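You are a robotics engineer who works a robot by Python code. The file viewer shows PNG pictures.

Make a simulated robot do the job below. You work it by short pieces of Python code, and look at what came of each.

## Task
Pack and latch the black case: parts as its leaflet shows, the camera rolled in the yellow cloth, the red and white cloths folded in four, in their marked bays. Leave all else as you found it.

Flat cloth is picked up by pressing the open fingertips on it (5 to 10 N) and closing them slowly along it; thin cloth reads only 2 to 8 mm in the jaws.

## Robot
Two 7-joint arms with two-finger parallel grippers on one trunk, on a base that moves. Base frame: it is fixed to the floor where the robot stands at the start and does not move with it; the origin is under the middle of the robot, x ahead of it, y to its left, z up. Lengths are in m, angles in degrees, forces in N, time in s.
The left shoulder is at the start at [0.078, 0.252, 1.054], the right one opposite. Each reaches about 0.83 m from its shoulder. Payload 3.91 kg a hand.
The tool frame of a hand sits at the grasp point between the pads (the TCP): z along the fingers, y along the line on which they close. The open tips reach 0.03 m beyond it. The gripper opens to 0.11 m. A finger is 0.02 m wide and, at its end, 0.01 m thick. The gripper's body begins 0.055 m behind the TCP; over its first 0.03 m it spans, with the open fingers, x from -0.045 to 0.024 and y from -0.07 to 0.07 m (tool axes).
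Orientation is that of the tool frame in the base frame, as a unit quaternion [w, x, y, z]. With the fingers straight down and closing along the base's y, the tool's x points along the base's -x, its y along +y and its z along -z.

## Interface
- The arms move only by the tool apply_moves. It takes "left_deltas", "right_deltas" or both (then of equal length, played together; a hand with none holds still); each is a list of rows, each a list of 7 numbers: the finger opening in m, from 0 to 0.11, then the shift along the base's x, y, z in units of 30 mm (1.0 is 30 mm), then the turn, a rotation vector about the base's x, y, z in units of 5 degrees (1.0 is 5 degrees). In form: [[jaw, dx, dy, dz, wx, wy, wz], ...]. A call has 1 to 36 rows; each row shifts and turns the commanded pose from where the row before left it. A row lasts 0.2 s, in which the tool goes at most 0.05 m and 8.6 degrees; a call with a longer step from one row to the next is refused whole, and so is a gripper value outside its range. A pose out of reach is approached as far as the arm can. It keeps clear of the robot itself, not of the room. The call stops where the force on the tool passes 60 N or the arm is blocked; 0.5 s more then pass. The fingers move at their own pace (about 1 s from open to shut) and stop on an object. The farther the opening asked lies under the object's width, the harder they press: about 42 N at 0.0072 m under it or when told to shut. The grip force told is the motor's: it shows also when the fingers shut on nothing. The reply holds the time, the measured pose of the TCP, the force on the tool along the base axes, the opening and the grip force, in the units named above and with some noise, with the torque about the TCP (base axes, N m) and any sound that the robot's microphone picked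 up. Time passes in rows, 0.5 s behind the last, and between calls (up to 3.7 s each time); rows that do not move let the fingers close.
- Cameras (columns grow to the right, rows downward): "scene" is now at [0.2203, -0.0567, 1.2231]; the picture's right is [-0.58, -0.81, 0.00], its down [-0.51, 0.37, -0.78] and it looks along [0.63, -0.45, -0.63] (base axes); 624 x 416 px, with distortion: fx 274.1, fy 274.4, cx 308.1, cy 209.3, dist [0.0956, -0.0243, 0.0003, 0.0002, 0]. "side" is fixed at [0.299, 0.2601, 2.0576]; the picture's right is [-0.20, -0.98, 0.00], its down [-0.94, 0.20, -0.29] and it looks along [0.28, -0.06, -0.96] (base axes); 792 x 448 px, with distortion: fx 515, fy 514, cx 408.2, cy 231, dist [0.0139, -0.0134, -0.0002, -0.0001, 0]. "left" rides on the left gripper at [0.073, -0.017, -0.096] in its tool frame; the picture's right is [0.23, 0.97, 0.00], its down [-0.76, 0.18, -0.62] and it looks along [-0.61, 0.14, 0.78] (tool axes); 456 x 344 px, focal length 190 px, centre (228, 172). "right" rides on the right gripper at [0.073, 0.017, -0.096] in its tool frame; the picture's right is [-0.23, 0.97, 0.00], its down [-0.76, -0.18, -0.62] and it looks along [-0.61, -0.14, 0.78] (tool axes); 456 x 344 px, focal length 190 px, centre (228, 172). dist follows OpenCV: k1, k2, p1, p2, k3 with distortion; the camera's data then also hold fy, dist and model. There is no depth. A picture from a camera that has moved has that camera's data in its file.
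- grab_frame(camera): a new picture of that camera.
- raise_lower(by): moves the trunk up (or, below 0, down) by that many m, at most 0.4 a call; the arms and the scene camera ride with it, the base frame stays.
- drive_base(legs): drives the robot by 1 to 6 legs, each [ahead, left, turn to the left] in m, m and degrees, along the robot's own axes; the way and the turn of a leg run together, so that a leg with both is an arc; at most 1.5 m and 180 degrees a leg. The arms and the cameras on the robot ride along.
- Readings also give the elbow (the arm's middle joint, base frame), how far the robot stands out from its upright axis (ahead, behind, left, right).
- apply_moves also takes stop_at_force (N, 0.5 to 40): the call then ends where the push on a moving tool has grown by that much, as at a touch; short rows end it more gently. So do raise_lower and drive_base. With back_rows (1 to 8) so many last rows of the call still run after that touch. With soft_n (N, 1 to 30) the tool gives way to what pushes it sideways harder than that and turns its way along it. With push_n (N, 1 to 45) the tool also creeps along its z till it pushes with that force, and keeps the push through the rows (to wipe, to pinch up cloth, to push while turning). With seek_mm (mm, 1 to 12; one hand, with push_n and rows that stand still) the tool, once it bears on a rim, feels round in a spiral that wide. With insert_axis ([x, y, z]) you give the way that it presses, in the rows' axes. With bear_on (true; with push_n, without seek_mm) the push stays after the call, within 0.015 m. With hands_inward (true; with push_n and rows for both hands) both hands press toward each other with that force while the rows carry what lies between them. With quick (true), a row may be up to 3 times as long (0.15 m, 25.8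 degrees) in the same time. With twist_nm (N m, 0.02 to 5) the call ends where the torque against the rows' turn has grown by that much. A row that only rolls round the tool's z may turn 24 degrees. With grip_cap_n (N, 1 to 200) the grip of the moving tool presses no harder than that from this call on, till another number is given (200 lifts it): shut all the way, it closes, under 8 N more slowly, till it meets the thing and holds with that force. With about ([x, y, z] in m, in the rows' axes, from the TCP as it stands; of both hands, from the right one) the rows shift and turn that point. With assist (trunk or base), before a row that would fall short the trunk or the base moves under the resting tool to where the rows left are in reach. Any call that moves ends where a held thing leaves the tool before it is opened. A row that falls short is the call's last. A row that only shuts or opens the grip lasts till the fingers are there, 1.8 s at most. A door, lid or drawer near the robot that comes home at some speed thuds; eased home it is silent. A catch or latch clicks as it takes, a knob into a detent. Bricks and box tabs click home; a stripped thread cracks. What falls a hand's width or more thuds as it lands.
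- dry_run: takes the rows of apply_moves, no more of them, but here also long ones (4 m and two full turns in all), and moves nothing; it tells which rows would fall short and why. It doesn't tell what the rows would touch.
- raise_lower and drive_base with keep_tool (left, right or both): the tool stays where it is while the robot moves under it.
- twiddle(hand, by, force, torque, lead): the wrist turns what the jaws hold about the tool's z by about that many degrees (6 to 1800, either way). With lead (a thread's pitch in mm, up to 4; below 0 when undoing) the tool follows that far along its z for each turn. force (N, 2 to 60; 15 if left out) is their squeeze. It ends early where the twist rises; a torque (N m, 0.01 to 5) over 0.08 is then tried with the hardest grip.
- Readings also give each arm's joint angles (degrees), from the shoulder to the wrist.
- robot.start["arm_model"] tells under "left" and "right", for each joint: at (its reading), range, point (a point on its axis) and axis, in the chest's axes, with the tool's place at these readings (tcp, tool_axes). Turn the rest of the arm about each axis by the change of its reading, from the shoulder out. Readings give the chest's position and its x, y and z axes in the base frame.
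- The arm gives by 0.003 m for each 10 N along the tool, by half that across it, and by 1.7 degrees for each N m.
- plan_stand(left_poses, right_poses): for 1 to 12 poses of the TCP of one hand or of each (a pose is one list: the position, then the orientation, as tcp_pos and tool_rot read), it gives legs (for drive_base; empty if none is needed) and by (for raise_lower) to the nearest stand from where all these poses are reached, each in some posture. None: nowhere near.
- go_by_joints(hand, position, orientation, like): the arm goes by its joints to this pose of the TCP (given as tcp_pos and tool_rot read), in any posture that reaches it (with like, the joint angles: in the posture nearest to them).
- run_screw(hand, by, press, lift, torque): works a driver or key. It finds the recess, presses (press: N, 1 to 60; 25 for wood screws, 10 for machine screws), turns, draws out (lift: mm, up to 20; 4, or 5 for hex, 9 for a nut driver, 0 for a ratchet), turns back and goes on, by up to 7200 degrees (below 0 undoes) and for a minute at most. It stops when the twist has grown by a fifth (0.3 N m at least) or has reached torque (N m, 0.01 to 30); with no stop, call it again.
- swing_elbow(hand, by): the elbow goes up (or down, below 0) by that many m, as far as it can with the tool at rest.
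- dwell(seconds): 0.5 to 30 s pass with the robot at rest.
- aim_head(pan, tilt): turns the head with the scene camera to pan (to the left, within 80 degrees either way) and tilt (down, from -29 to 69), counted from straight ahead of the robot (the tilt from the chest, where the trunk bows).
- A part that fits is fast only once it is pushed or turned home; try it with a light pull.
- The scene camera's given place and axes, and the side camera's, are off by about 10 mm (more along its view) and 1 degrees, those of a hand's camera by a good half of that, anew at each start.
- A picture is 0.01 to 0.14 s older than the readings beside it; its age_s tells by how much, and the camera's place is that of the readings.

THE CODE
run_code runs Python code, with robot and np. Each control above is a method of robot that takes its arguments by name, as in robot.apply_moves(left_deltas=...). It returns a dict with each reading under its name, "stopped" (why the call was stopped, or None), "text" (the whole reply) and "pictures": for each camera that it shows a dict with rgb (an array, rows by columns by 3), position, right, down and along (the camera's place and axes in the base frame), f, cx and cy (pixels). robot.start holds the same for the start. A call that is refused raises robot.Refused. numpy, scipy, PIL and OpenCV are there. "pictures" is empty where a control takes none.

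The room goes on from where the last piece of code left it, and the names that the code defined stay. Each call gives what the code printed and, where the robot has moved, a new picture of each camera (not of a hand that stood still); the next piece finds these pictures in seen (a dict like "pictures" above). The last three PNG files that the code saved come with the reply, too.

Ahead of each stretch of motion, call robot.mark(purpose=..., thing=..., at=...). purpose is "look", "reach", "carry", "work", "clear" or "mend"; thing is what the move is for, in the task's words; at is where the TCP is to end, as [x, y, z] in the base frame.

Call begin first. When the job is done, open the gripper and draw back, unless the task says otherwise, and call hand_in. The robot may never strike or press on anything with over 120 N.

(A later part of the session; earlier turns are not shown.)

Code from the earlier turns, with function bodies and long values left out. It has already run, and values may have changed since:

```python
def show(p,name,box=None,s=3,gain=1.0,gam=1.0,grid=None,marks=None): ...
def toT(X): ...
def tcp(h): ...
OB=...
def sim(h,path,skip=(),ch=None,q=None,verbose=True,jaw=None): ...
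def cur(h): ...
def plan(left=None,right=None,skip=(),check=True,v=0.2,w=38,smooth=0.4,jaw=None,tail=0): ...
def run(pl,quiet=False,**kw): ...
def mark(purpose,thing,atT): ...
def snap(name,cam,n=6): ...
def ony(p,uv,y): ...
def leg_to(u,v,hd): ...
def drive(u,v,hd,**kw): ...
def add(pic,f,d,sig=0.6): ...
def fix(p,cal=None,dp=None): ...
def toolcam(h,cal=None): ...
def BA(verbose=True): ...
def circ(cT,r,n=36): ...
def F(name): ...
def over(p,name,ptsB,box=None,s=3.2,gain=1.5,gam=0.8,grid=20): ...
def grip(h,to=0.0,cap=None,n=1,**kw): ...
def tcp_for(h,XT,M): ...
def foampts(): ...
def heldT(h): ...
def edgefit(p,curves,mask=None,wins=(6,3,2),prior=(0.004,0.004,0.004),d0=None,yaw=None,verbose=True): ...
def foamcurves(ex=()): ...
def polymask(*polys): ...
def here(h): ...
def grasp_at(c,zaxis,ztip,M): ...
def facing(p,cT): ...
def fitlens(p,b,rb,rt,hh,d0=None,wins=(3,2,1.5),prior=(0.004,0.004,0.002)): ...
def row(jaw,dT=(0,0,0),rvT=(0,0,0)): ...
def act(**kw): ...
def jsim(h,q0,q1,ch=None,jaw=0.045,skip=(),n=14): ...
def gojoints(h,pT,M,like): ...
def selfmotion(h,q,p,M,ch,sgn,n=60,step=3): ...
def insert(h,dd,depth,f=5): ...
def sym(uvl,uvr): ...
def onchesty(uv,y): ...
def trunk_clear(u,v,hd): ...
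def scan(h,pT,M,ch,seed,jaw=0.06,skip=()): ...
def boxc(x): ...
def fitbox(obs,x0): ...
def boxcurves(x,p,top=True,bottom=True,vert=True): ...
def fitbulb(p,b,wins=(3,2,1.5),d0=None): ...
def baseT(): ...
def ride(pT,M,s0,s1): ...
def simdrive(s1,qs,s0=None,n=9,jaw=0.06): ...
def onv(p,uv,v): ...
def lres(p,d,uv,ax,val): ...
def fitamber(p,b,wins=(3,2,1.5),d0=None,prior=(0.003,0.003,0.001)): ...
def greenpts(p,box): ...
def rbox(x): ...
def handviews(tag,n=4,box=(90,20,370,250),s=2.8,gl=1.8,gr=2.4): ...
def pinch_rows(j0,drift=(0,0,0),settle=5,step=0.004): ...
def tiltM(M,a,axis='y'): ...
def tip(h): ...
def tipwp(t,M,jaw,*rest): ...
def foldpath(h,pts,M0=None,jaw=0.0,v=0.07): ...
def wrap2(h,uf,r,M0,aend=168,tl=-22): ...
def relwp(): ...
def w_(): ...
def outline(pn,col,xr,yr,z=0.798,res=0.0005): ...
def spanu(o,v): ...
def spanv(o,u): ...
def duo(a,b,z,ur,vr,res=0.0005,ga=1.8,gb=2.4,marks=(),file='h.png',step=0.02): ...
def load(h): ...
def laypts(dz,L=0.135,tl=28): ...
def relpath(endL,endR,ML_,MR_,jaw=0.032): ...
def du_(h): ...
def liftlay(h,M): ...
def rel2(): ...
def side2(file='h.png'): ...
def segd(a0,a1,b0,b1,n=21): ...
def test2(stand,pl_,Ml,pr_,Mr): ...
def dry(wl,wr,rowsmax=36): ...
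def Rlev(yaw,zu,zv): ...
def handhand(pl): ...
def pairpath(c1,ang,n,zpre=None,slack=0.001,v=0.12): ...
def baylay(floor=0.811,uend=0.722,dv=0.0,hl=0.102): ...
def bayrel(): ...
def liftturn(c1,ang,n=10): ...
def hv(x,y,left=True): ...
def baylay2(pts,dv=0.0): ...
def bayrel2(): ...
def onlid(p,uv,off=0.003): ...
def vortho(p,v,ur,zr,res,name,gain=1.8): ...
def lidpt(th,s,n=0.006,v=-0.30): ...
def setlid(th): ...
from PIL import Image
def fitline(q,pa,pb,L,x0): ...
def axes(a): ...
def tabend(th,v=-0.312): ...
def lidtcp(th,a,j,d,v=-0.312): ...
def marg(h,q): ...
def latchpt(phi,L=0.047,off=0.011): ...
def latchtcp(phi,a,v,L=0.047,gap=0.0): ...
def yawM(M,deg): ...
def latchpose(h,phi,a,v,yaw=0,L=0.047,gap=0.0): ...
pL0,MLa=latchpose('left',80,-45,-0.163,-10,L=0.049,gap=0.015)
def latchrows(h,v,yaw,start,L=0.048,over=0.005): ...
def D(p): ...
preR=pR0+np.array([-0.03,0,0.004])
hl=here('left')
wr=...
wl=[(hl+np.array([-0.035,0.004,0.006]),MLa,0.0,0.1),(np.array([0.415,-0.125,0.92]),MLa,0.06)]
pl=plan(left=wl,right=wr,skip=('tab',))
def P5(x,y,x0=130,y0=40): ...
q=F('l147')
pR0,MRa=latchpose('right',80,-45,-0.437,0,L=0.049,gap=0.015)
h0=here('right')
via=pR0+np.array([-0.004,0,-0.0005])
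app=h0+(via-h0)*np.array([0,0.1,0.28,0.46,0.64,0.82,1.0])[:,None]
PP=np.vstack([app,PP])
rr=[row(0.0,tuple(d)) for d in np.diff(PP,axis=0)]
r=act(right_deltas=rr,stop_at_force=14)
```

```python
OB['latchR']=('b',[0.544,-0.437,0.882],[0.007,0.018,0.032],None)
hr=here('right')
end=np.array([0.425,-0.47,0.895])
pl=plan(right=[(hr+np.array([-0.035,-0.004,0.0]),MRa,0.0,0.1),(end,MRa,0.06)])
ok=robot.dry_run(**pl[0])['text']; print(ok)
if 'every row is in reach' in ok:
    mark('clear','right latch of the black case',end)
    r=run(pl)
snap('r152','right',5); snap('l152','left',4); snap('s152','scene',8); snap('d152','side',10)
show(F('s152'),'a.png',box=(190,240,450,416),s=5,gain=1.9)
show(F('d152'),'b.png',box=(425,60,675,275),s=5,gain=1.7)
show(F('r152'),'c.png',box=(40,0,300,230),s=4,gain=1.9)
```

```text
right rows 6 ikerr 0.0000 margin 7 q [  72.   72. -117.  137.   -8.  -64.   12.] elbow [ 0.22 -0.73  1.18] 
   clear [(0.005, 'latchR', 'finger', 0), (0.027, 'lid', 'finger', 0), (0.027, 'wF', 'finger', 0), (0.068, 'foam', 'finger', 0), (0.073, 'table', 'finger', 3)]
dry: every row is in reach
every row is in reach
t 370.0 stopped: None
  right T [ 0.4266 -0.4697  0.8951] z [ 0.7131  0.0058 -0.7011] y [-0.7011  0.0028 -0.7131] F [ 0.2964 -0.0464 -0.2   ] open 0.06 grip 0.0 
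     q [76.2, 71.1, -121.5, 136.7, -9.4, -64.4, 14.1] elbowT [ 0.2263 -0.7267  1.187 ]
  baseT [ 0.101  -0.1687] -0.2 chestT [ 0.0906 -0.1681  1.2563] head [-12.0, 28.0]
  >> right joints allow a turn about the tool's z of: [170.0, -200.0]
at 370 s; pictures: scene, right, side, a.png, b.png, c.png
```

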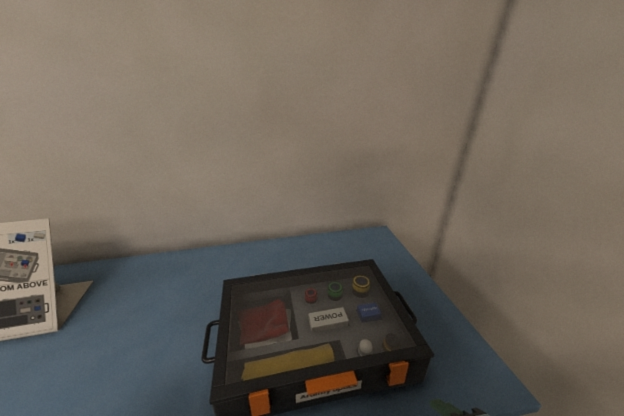

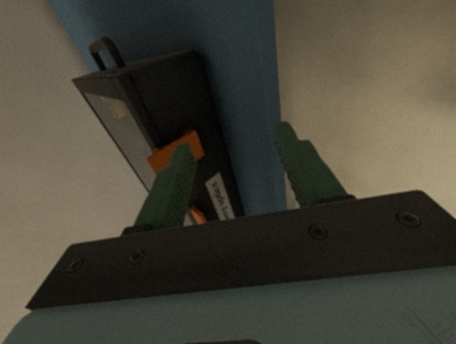

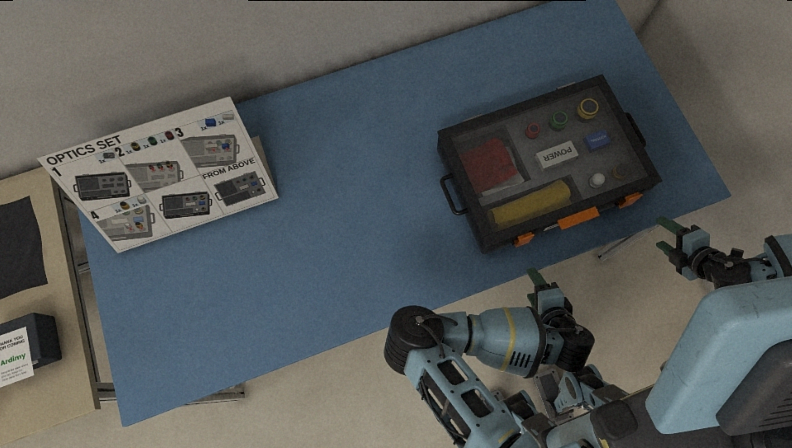

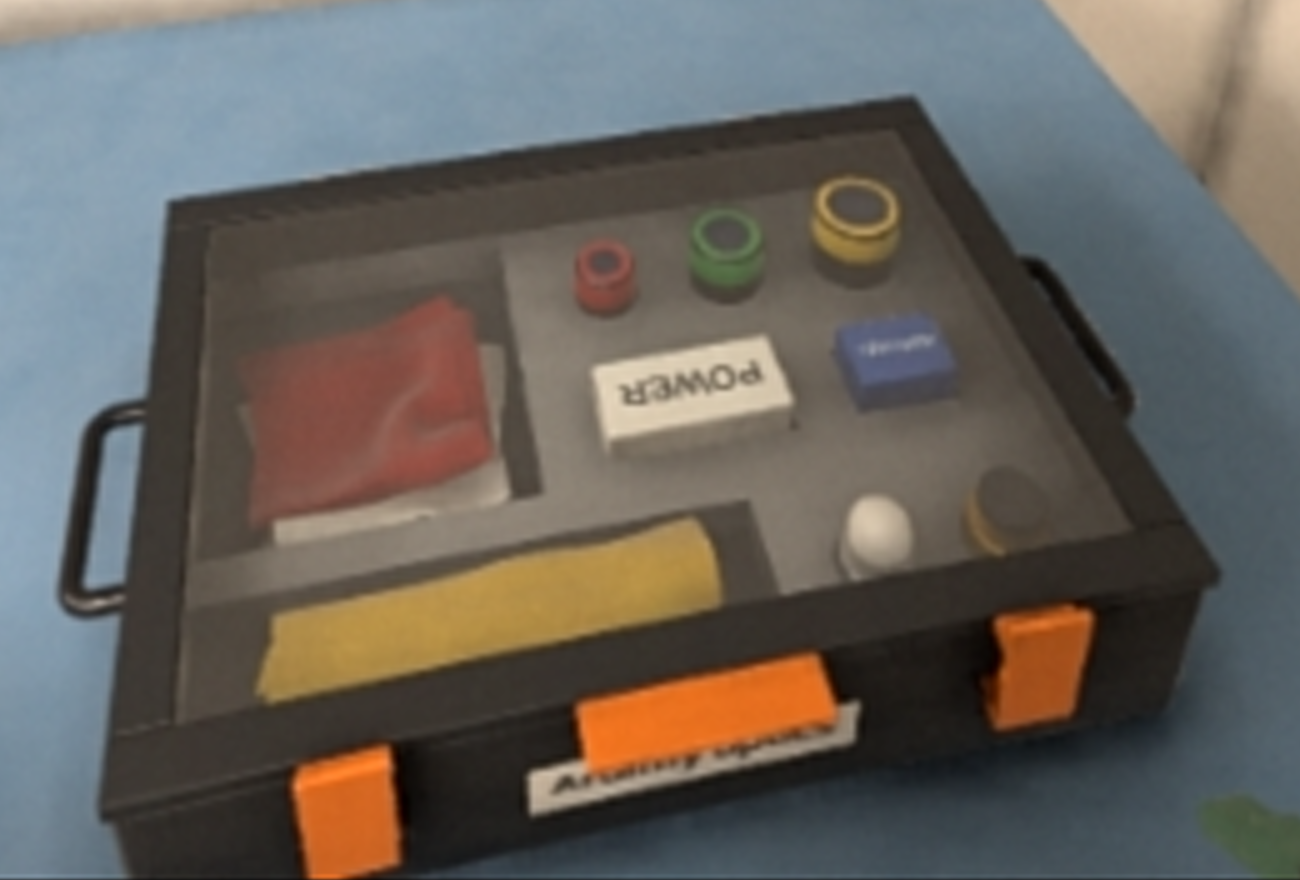

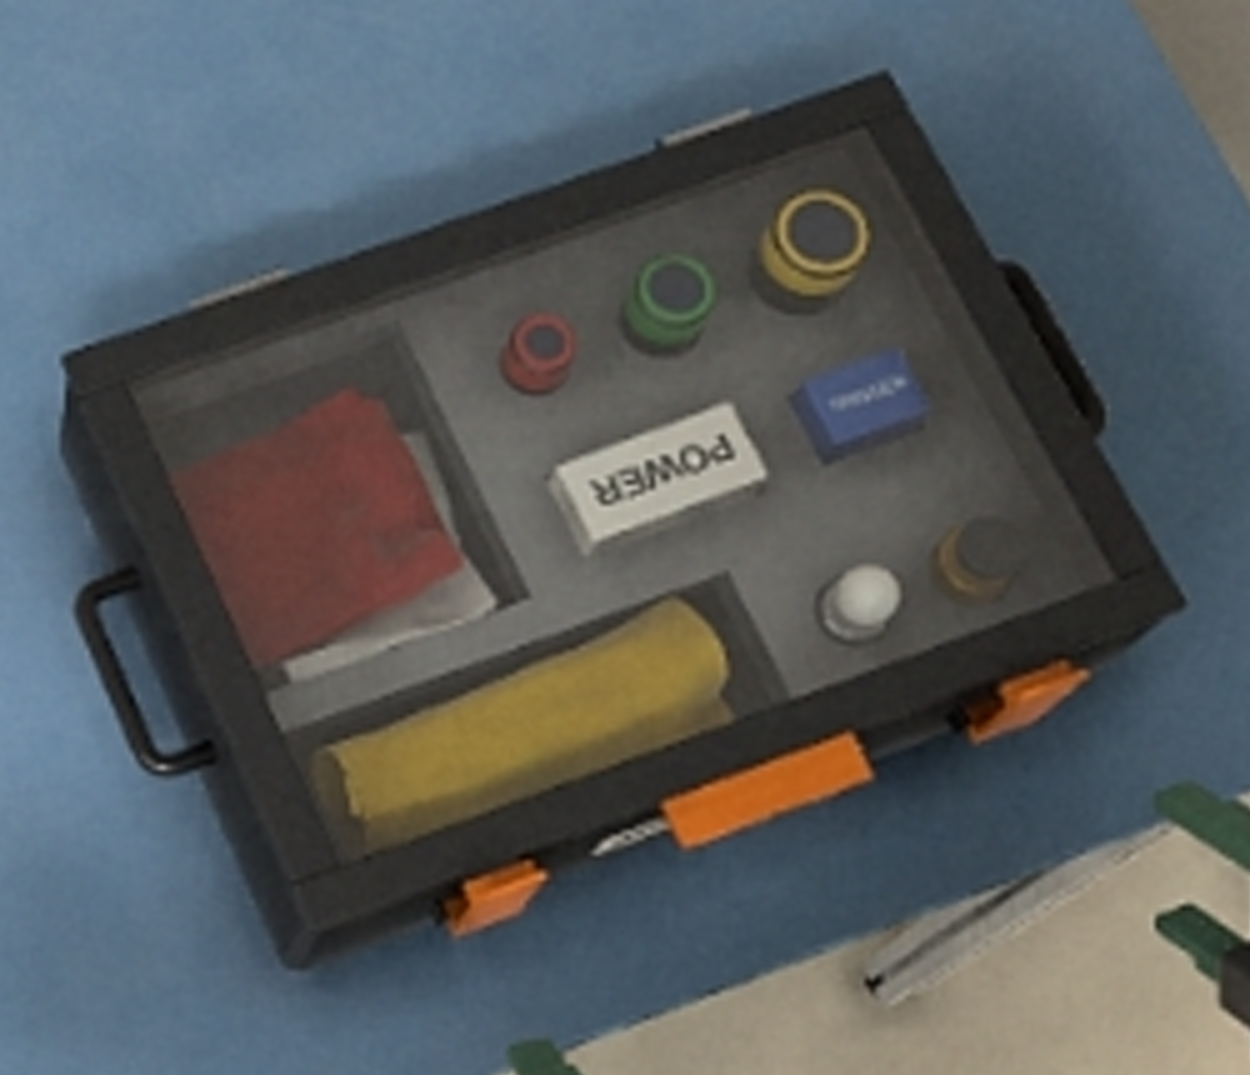

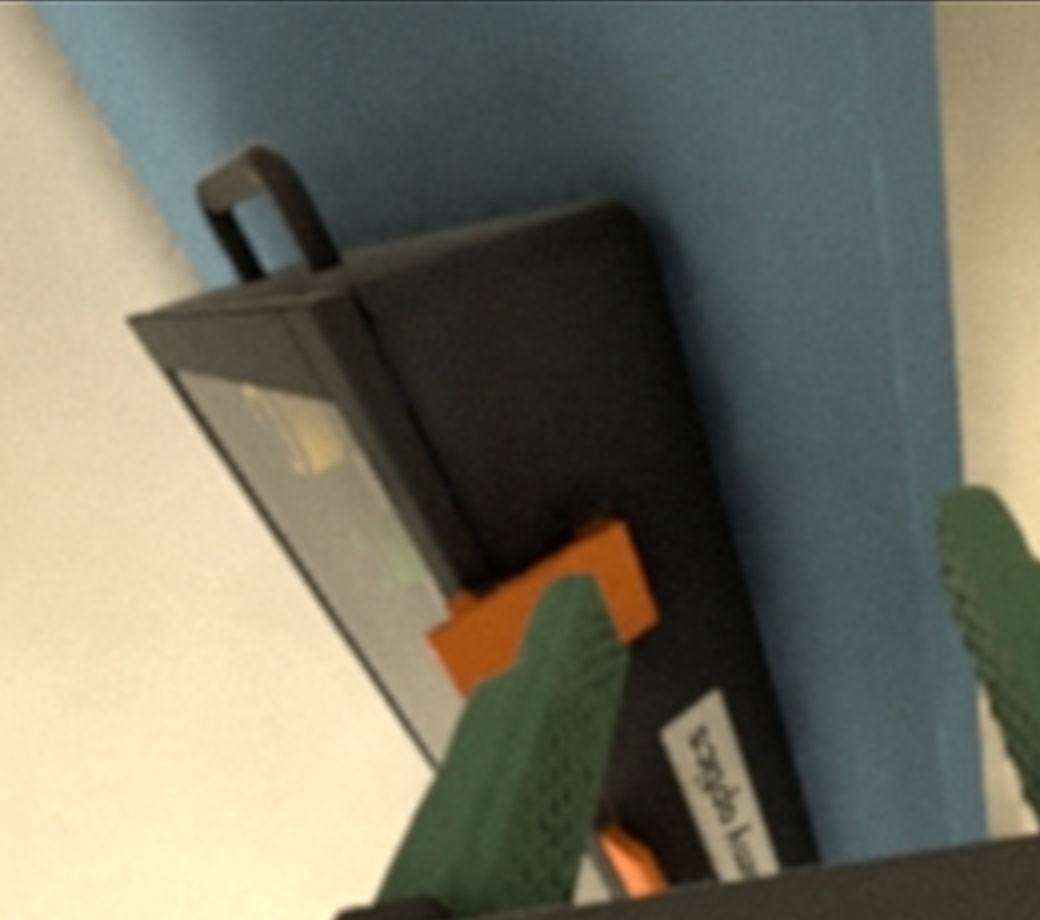

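```python
vortho(F('l152'),-0.146,(0.50,0.60),(0.83,0.94),0.0002,'t1.png'); vortho(F('r152'),-0.453,(0.50,0.60),(0.83,0.94),0.0002,'t2.png',gain=2.4)
i1=Image.open('t1.png'); i2=Image.open('t2.png'); o=Image.new('RGB',(i1.width+i2.width,i1.height)); o.paste(i1,(0,0)); o.paste(i2,(i1.width,0)); o.save('a.png')
A_=np.array(F('side0')['rgb'],float); B_=np.array(F('d152')['rgb'],float)
Image.fromarray(np.clip(np.vstack([A_,B_])*1.5,0,255).astype('uint8')).resize((1188,1344),Image.BICUBIC).save('b.png')
o=np.zeros_like(A_); o[...,0]=A_.mean(2)*1.8; o[...,1]=B_.mean(2)*1.8; o[...,2]=B_.mean(2)*1.8
Image.fromarray(np.clip(o,0,255).astype('uint8')).resize((1584,896),Image.BICUBIC).save('c.png')
```

```text
at 370 s; pictures: a.png, b.png, c.png
```

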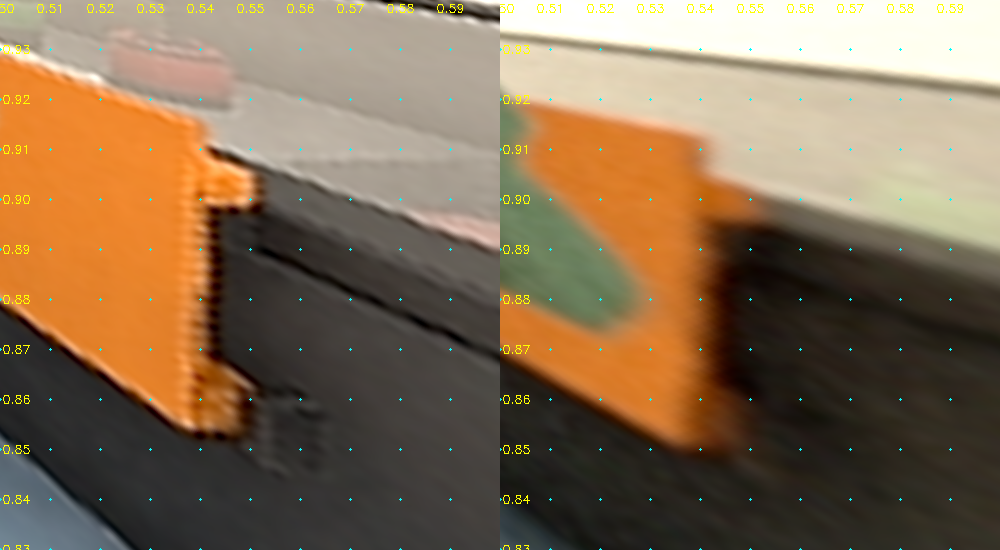

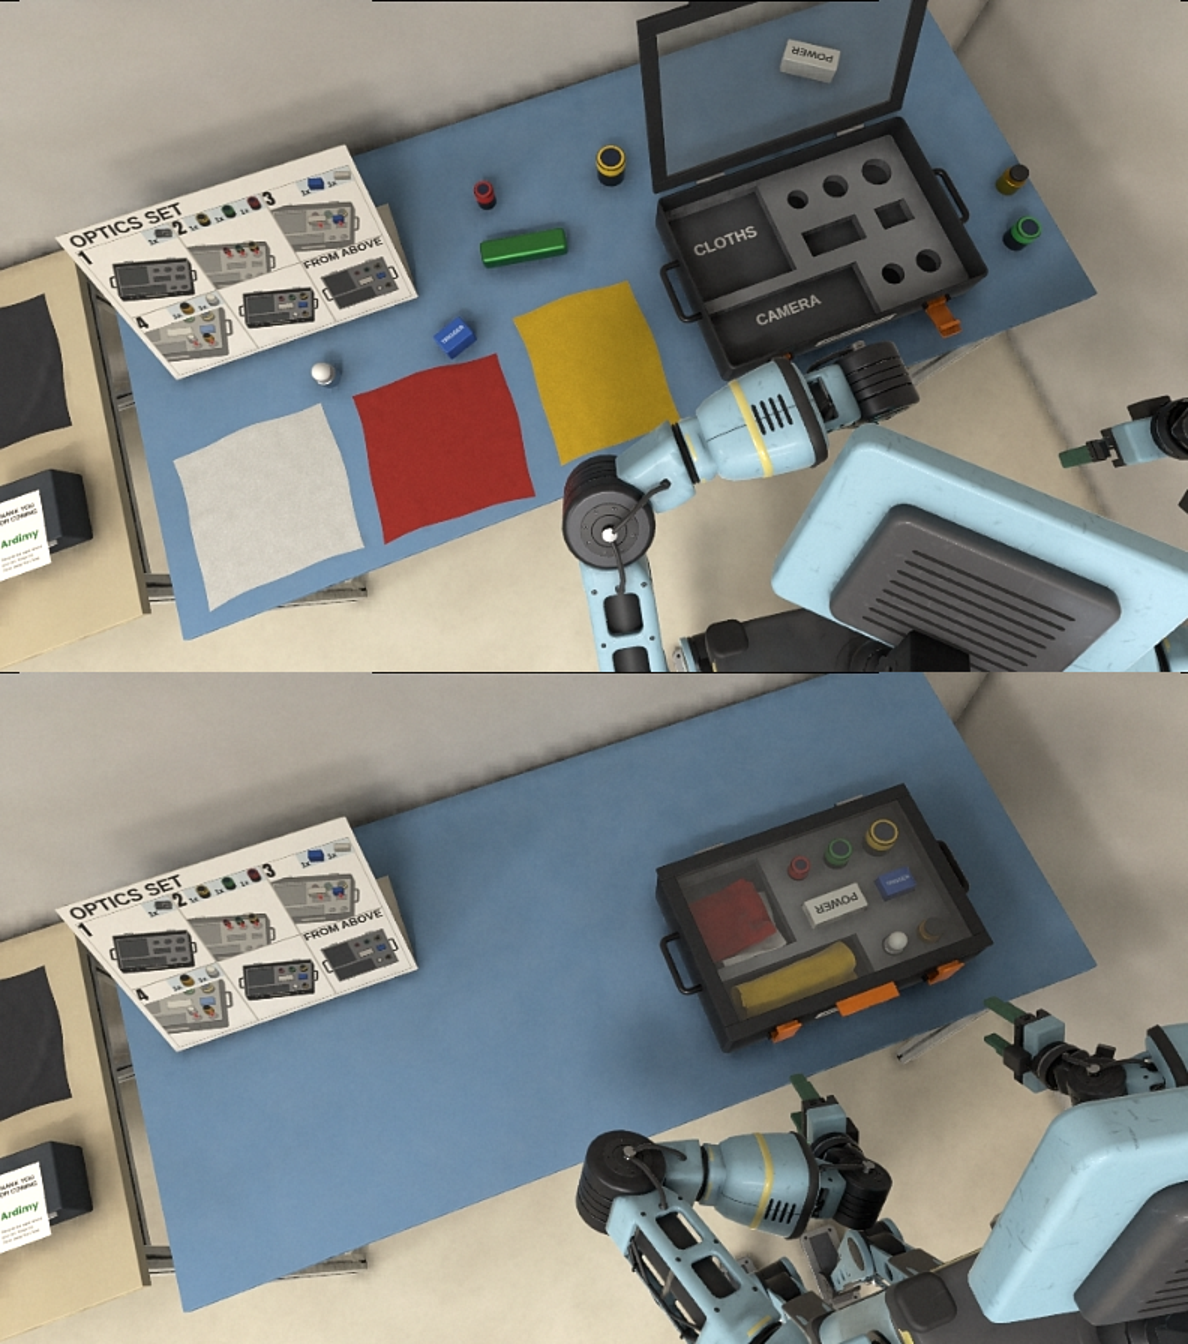

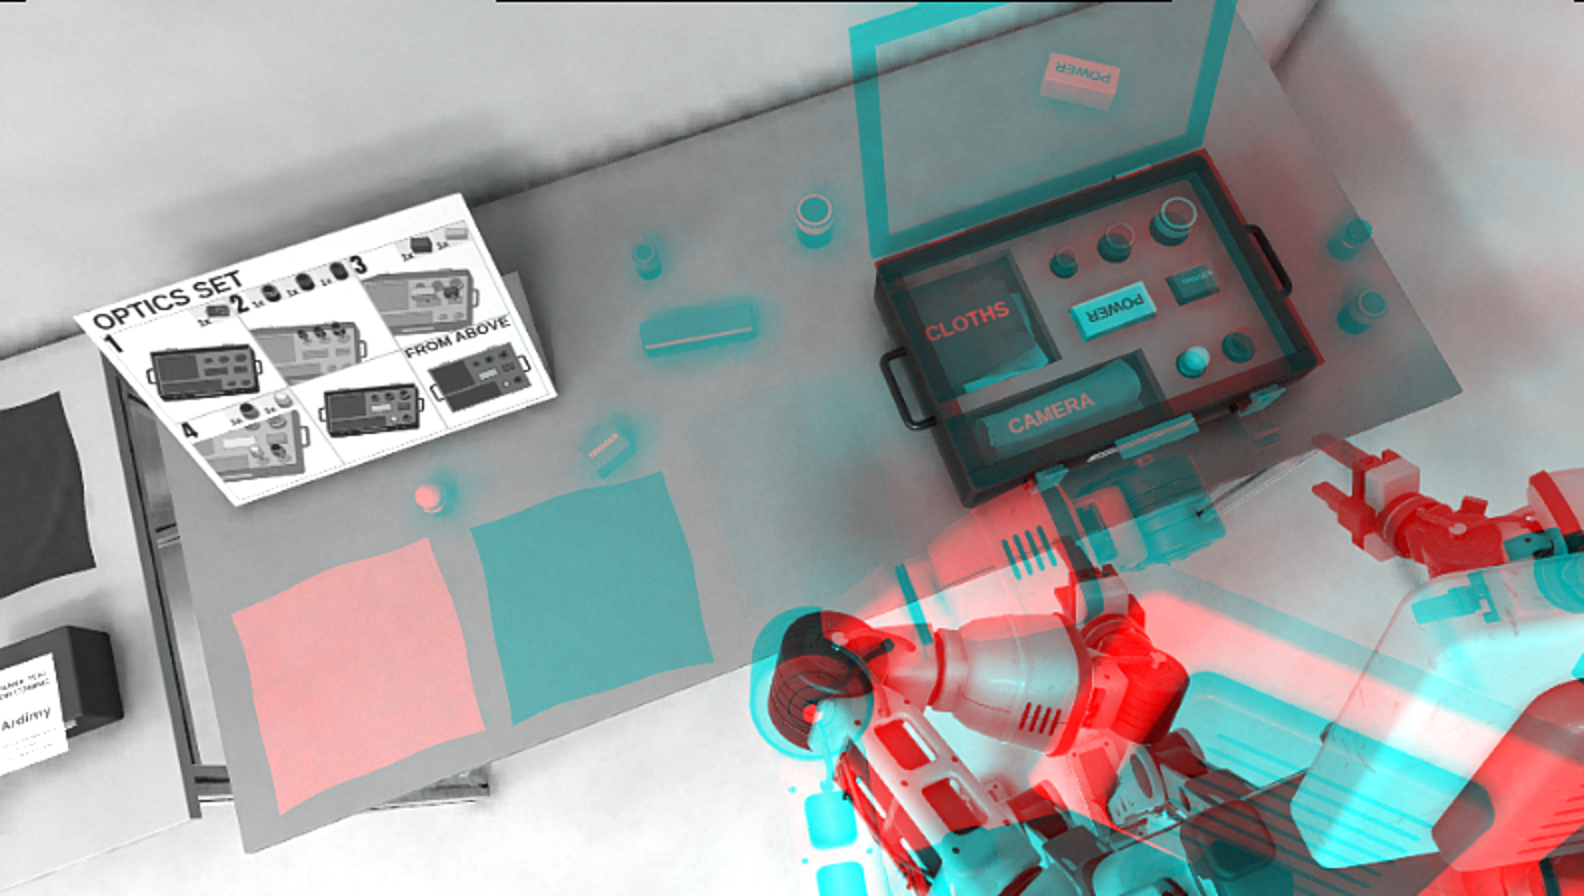

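Request:
hand_in()

```text
Handed in.
```

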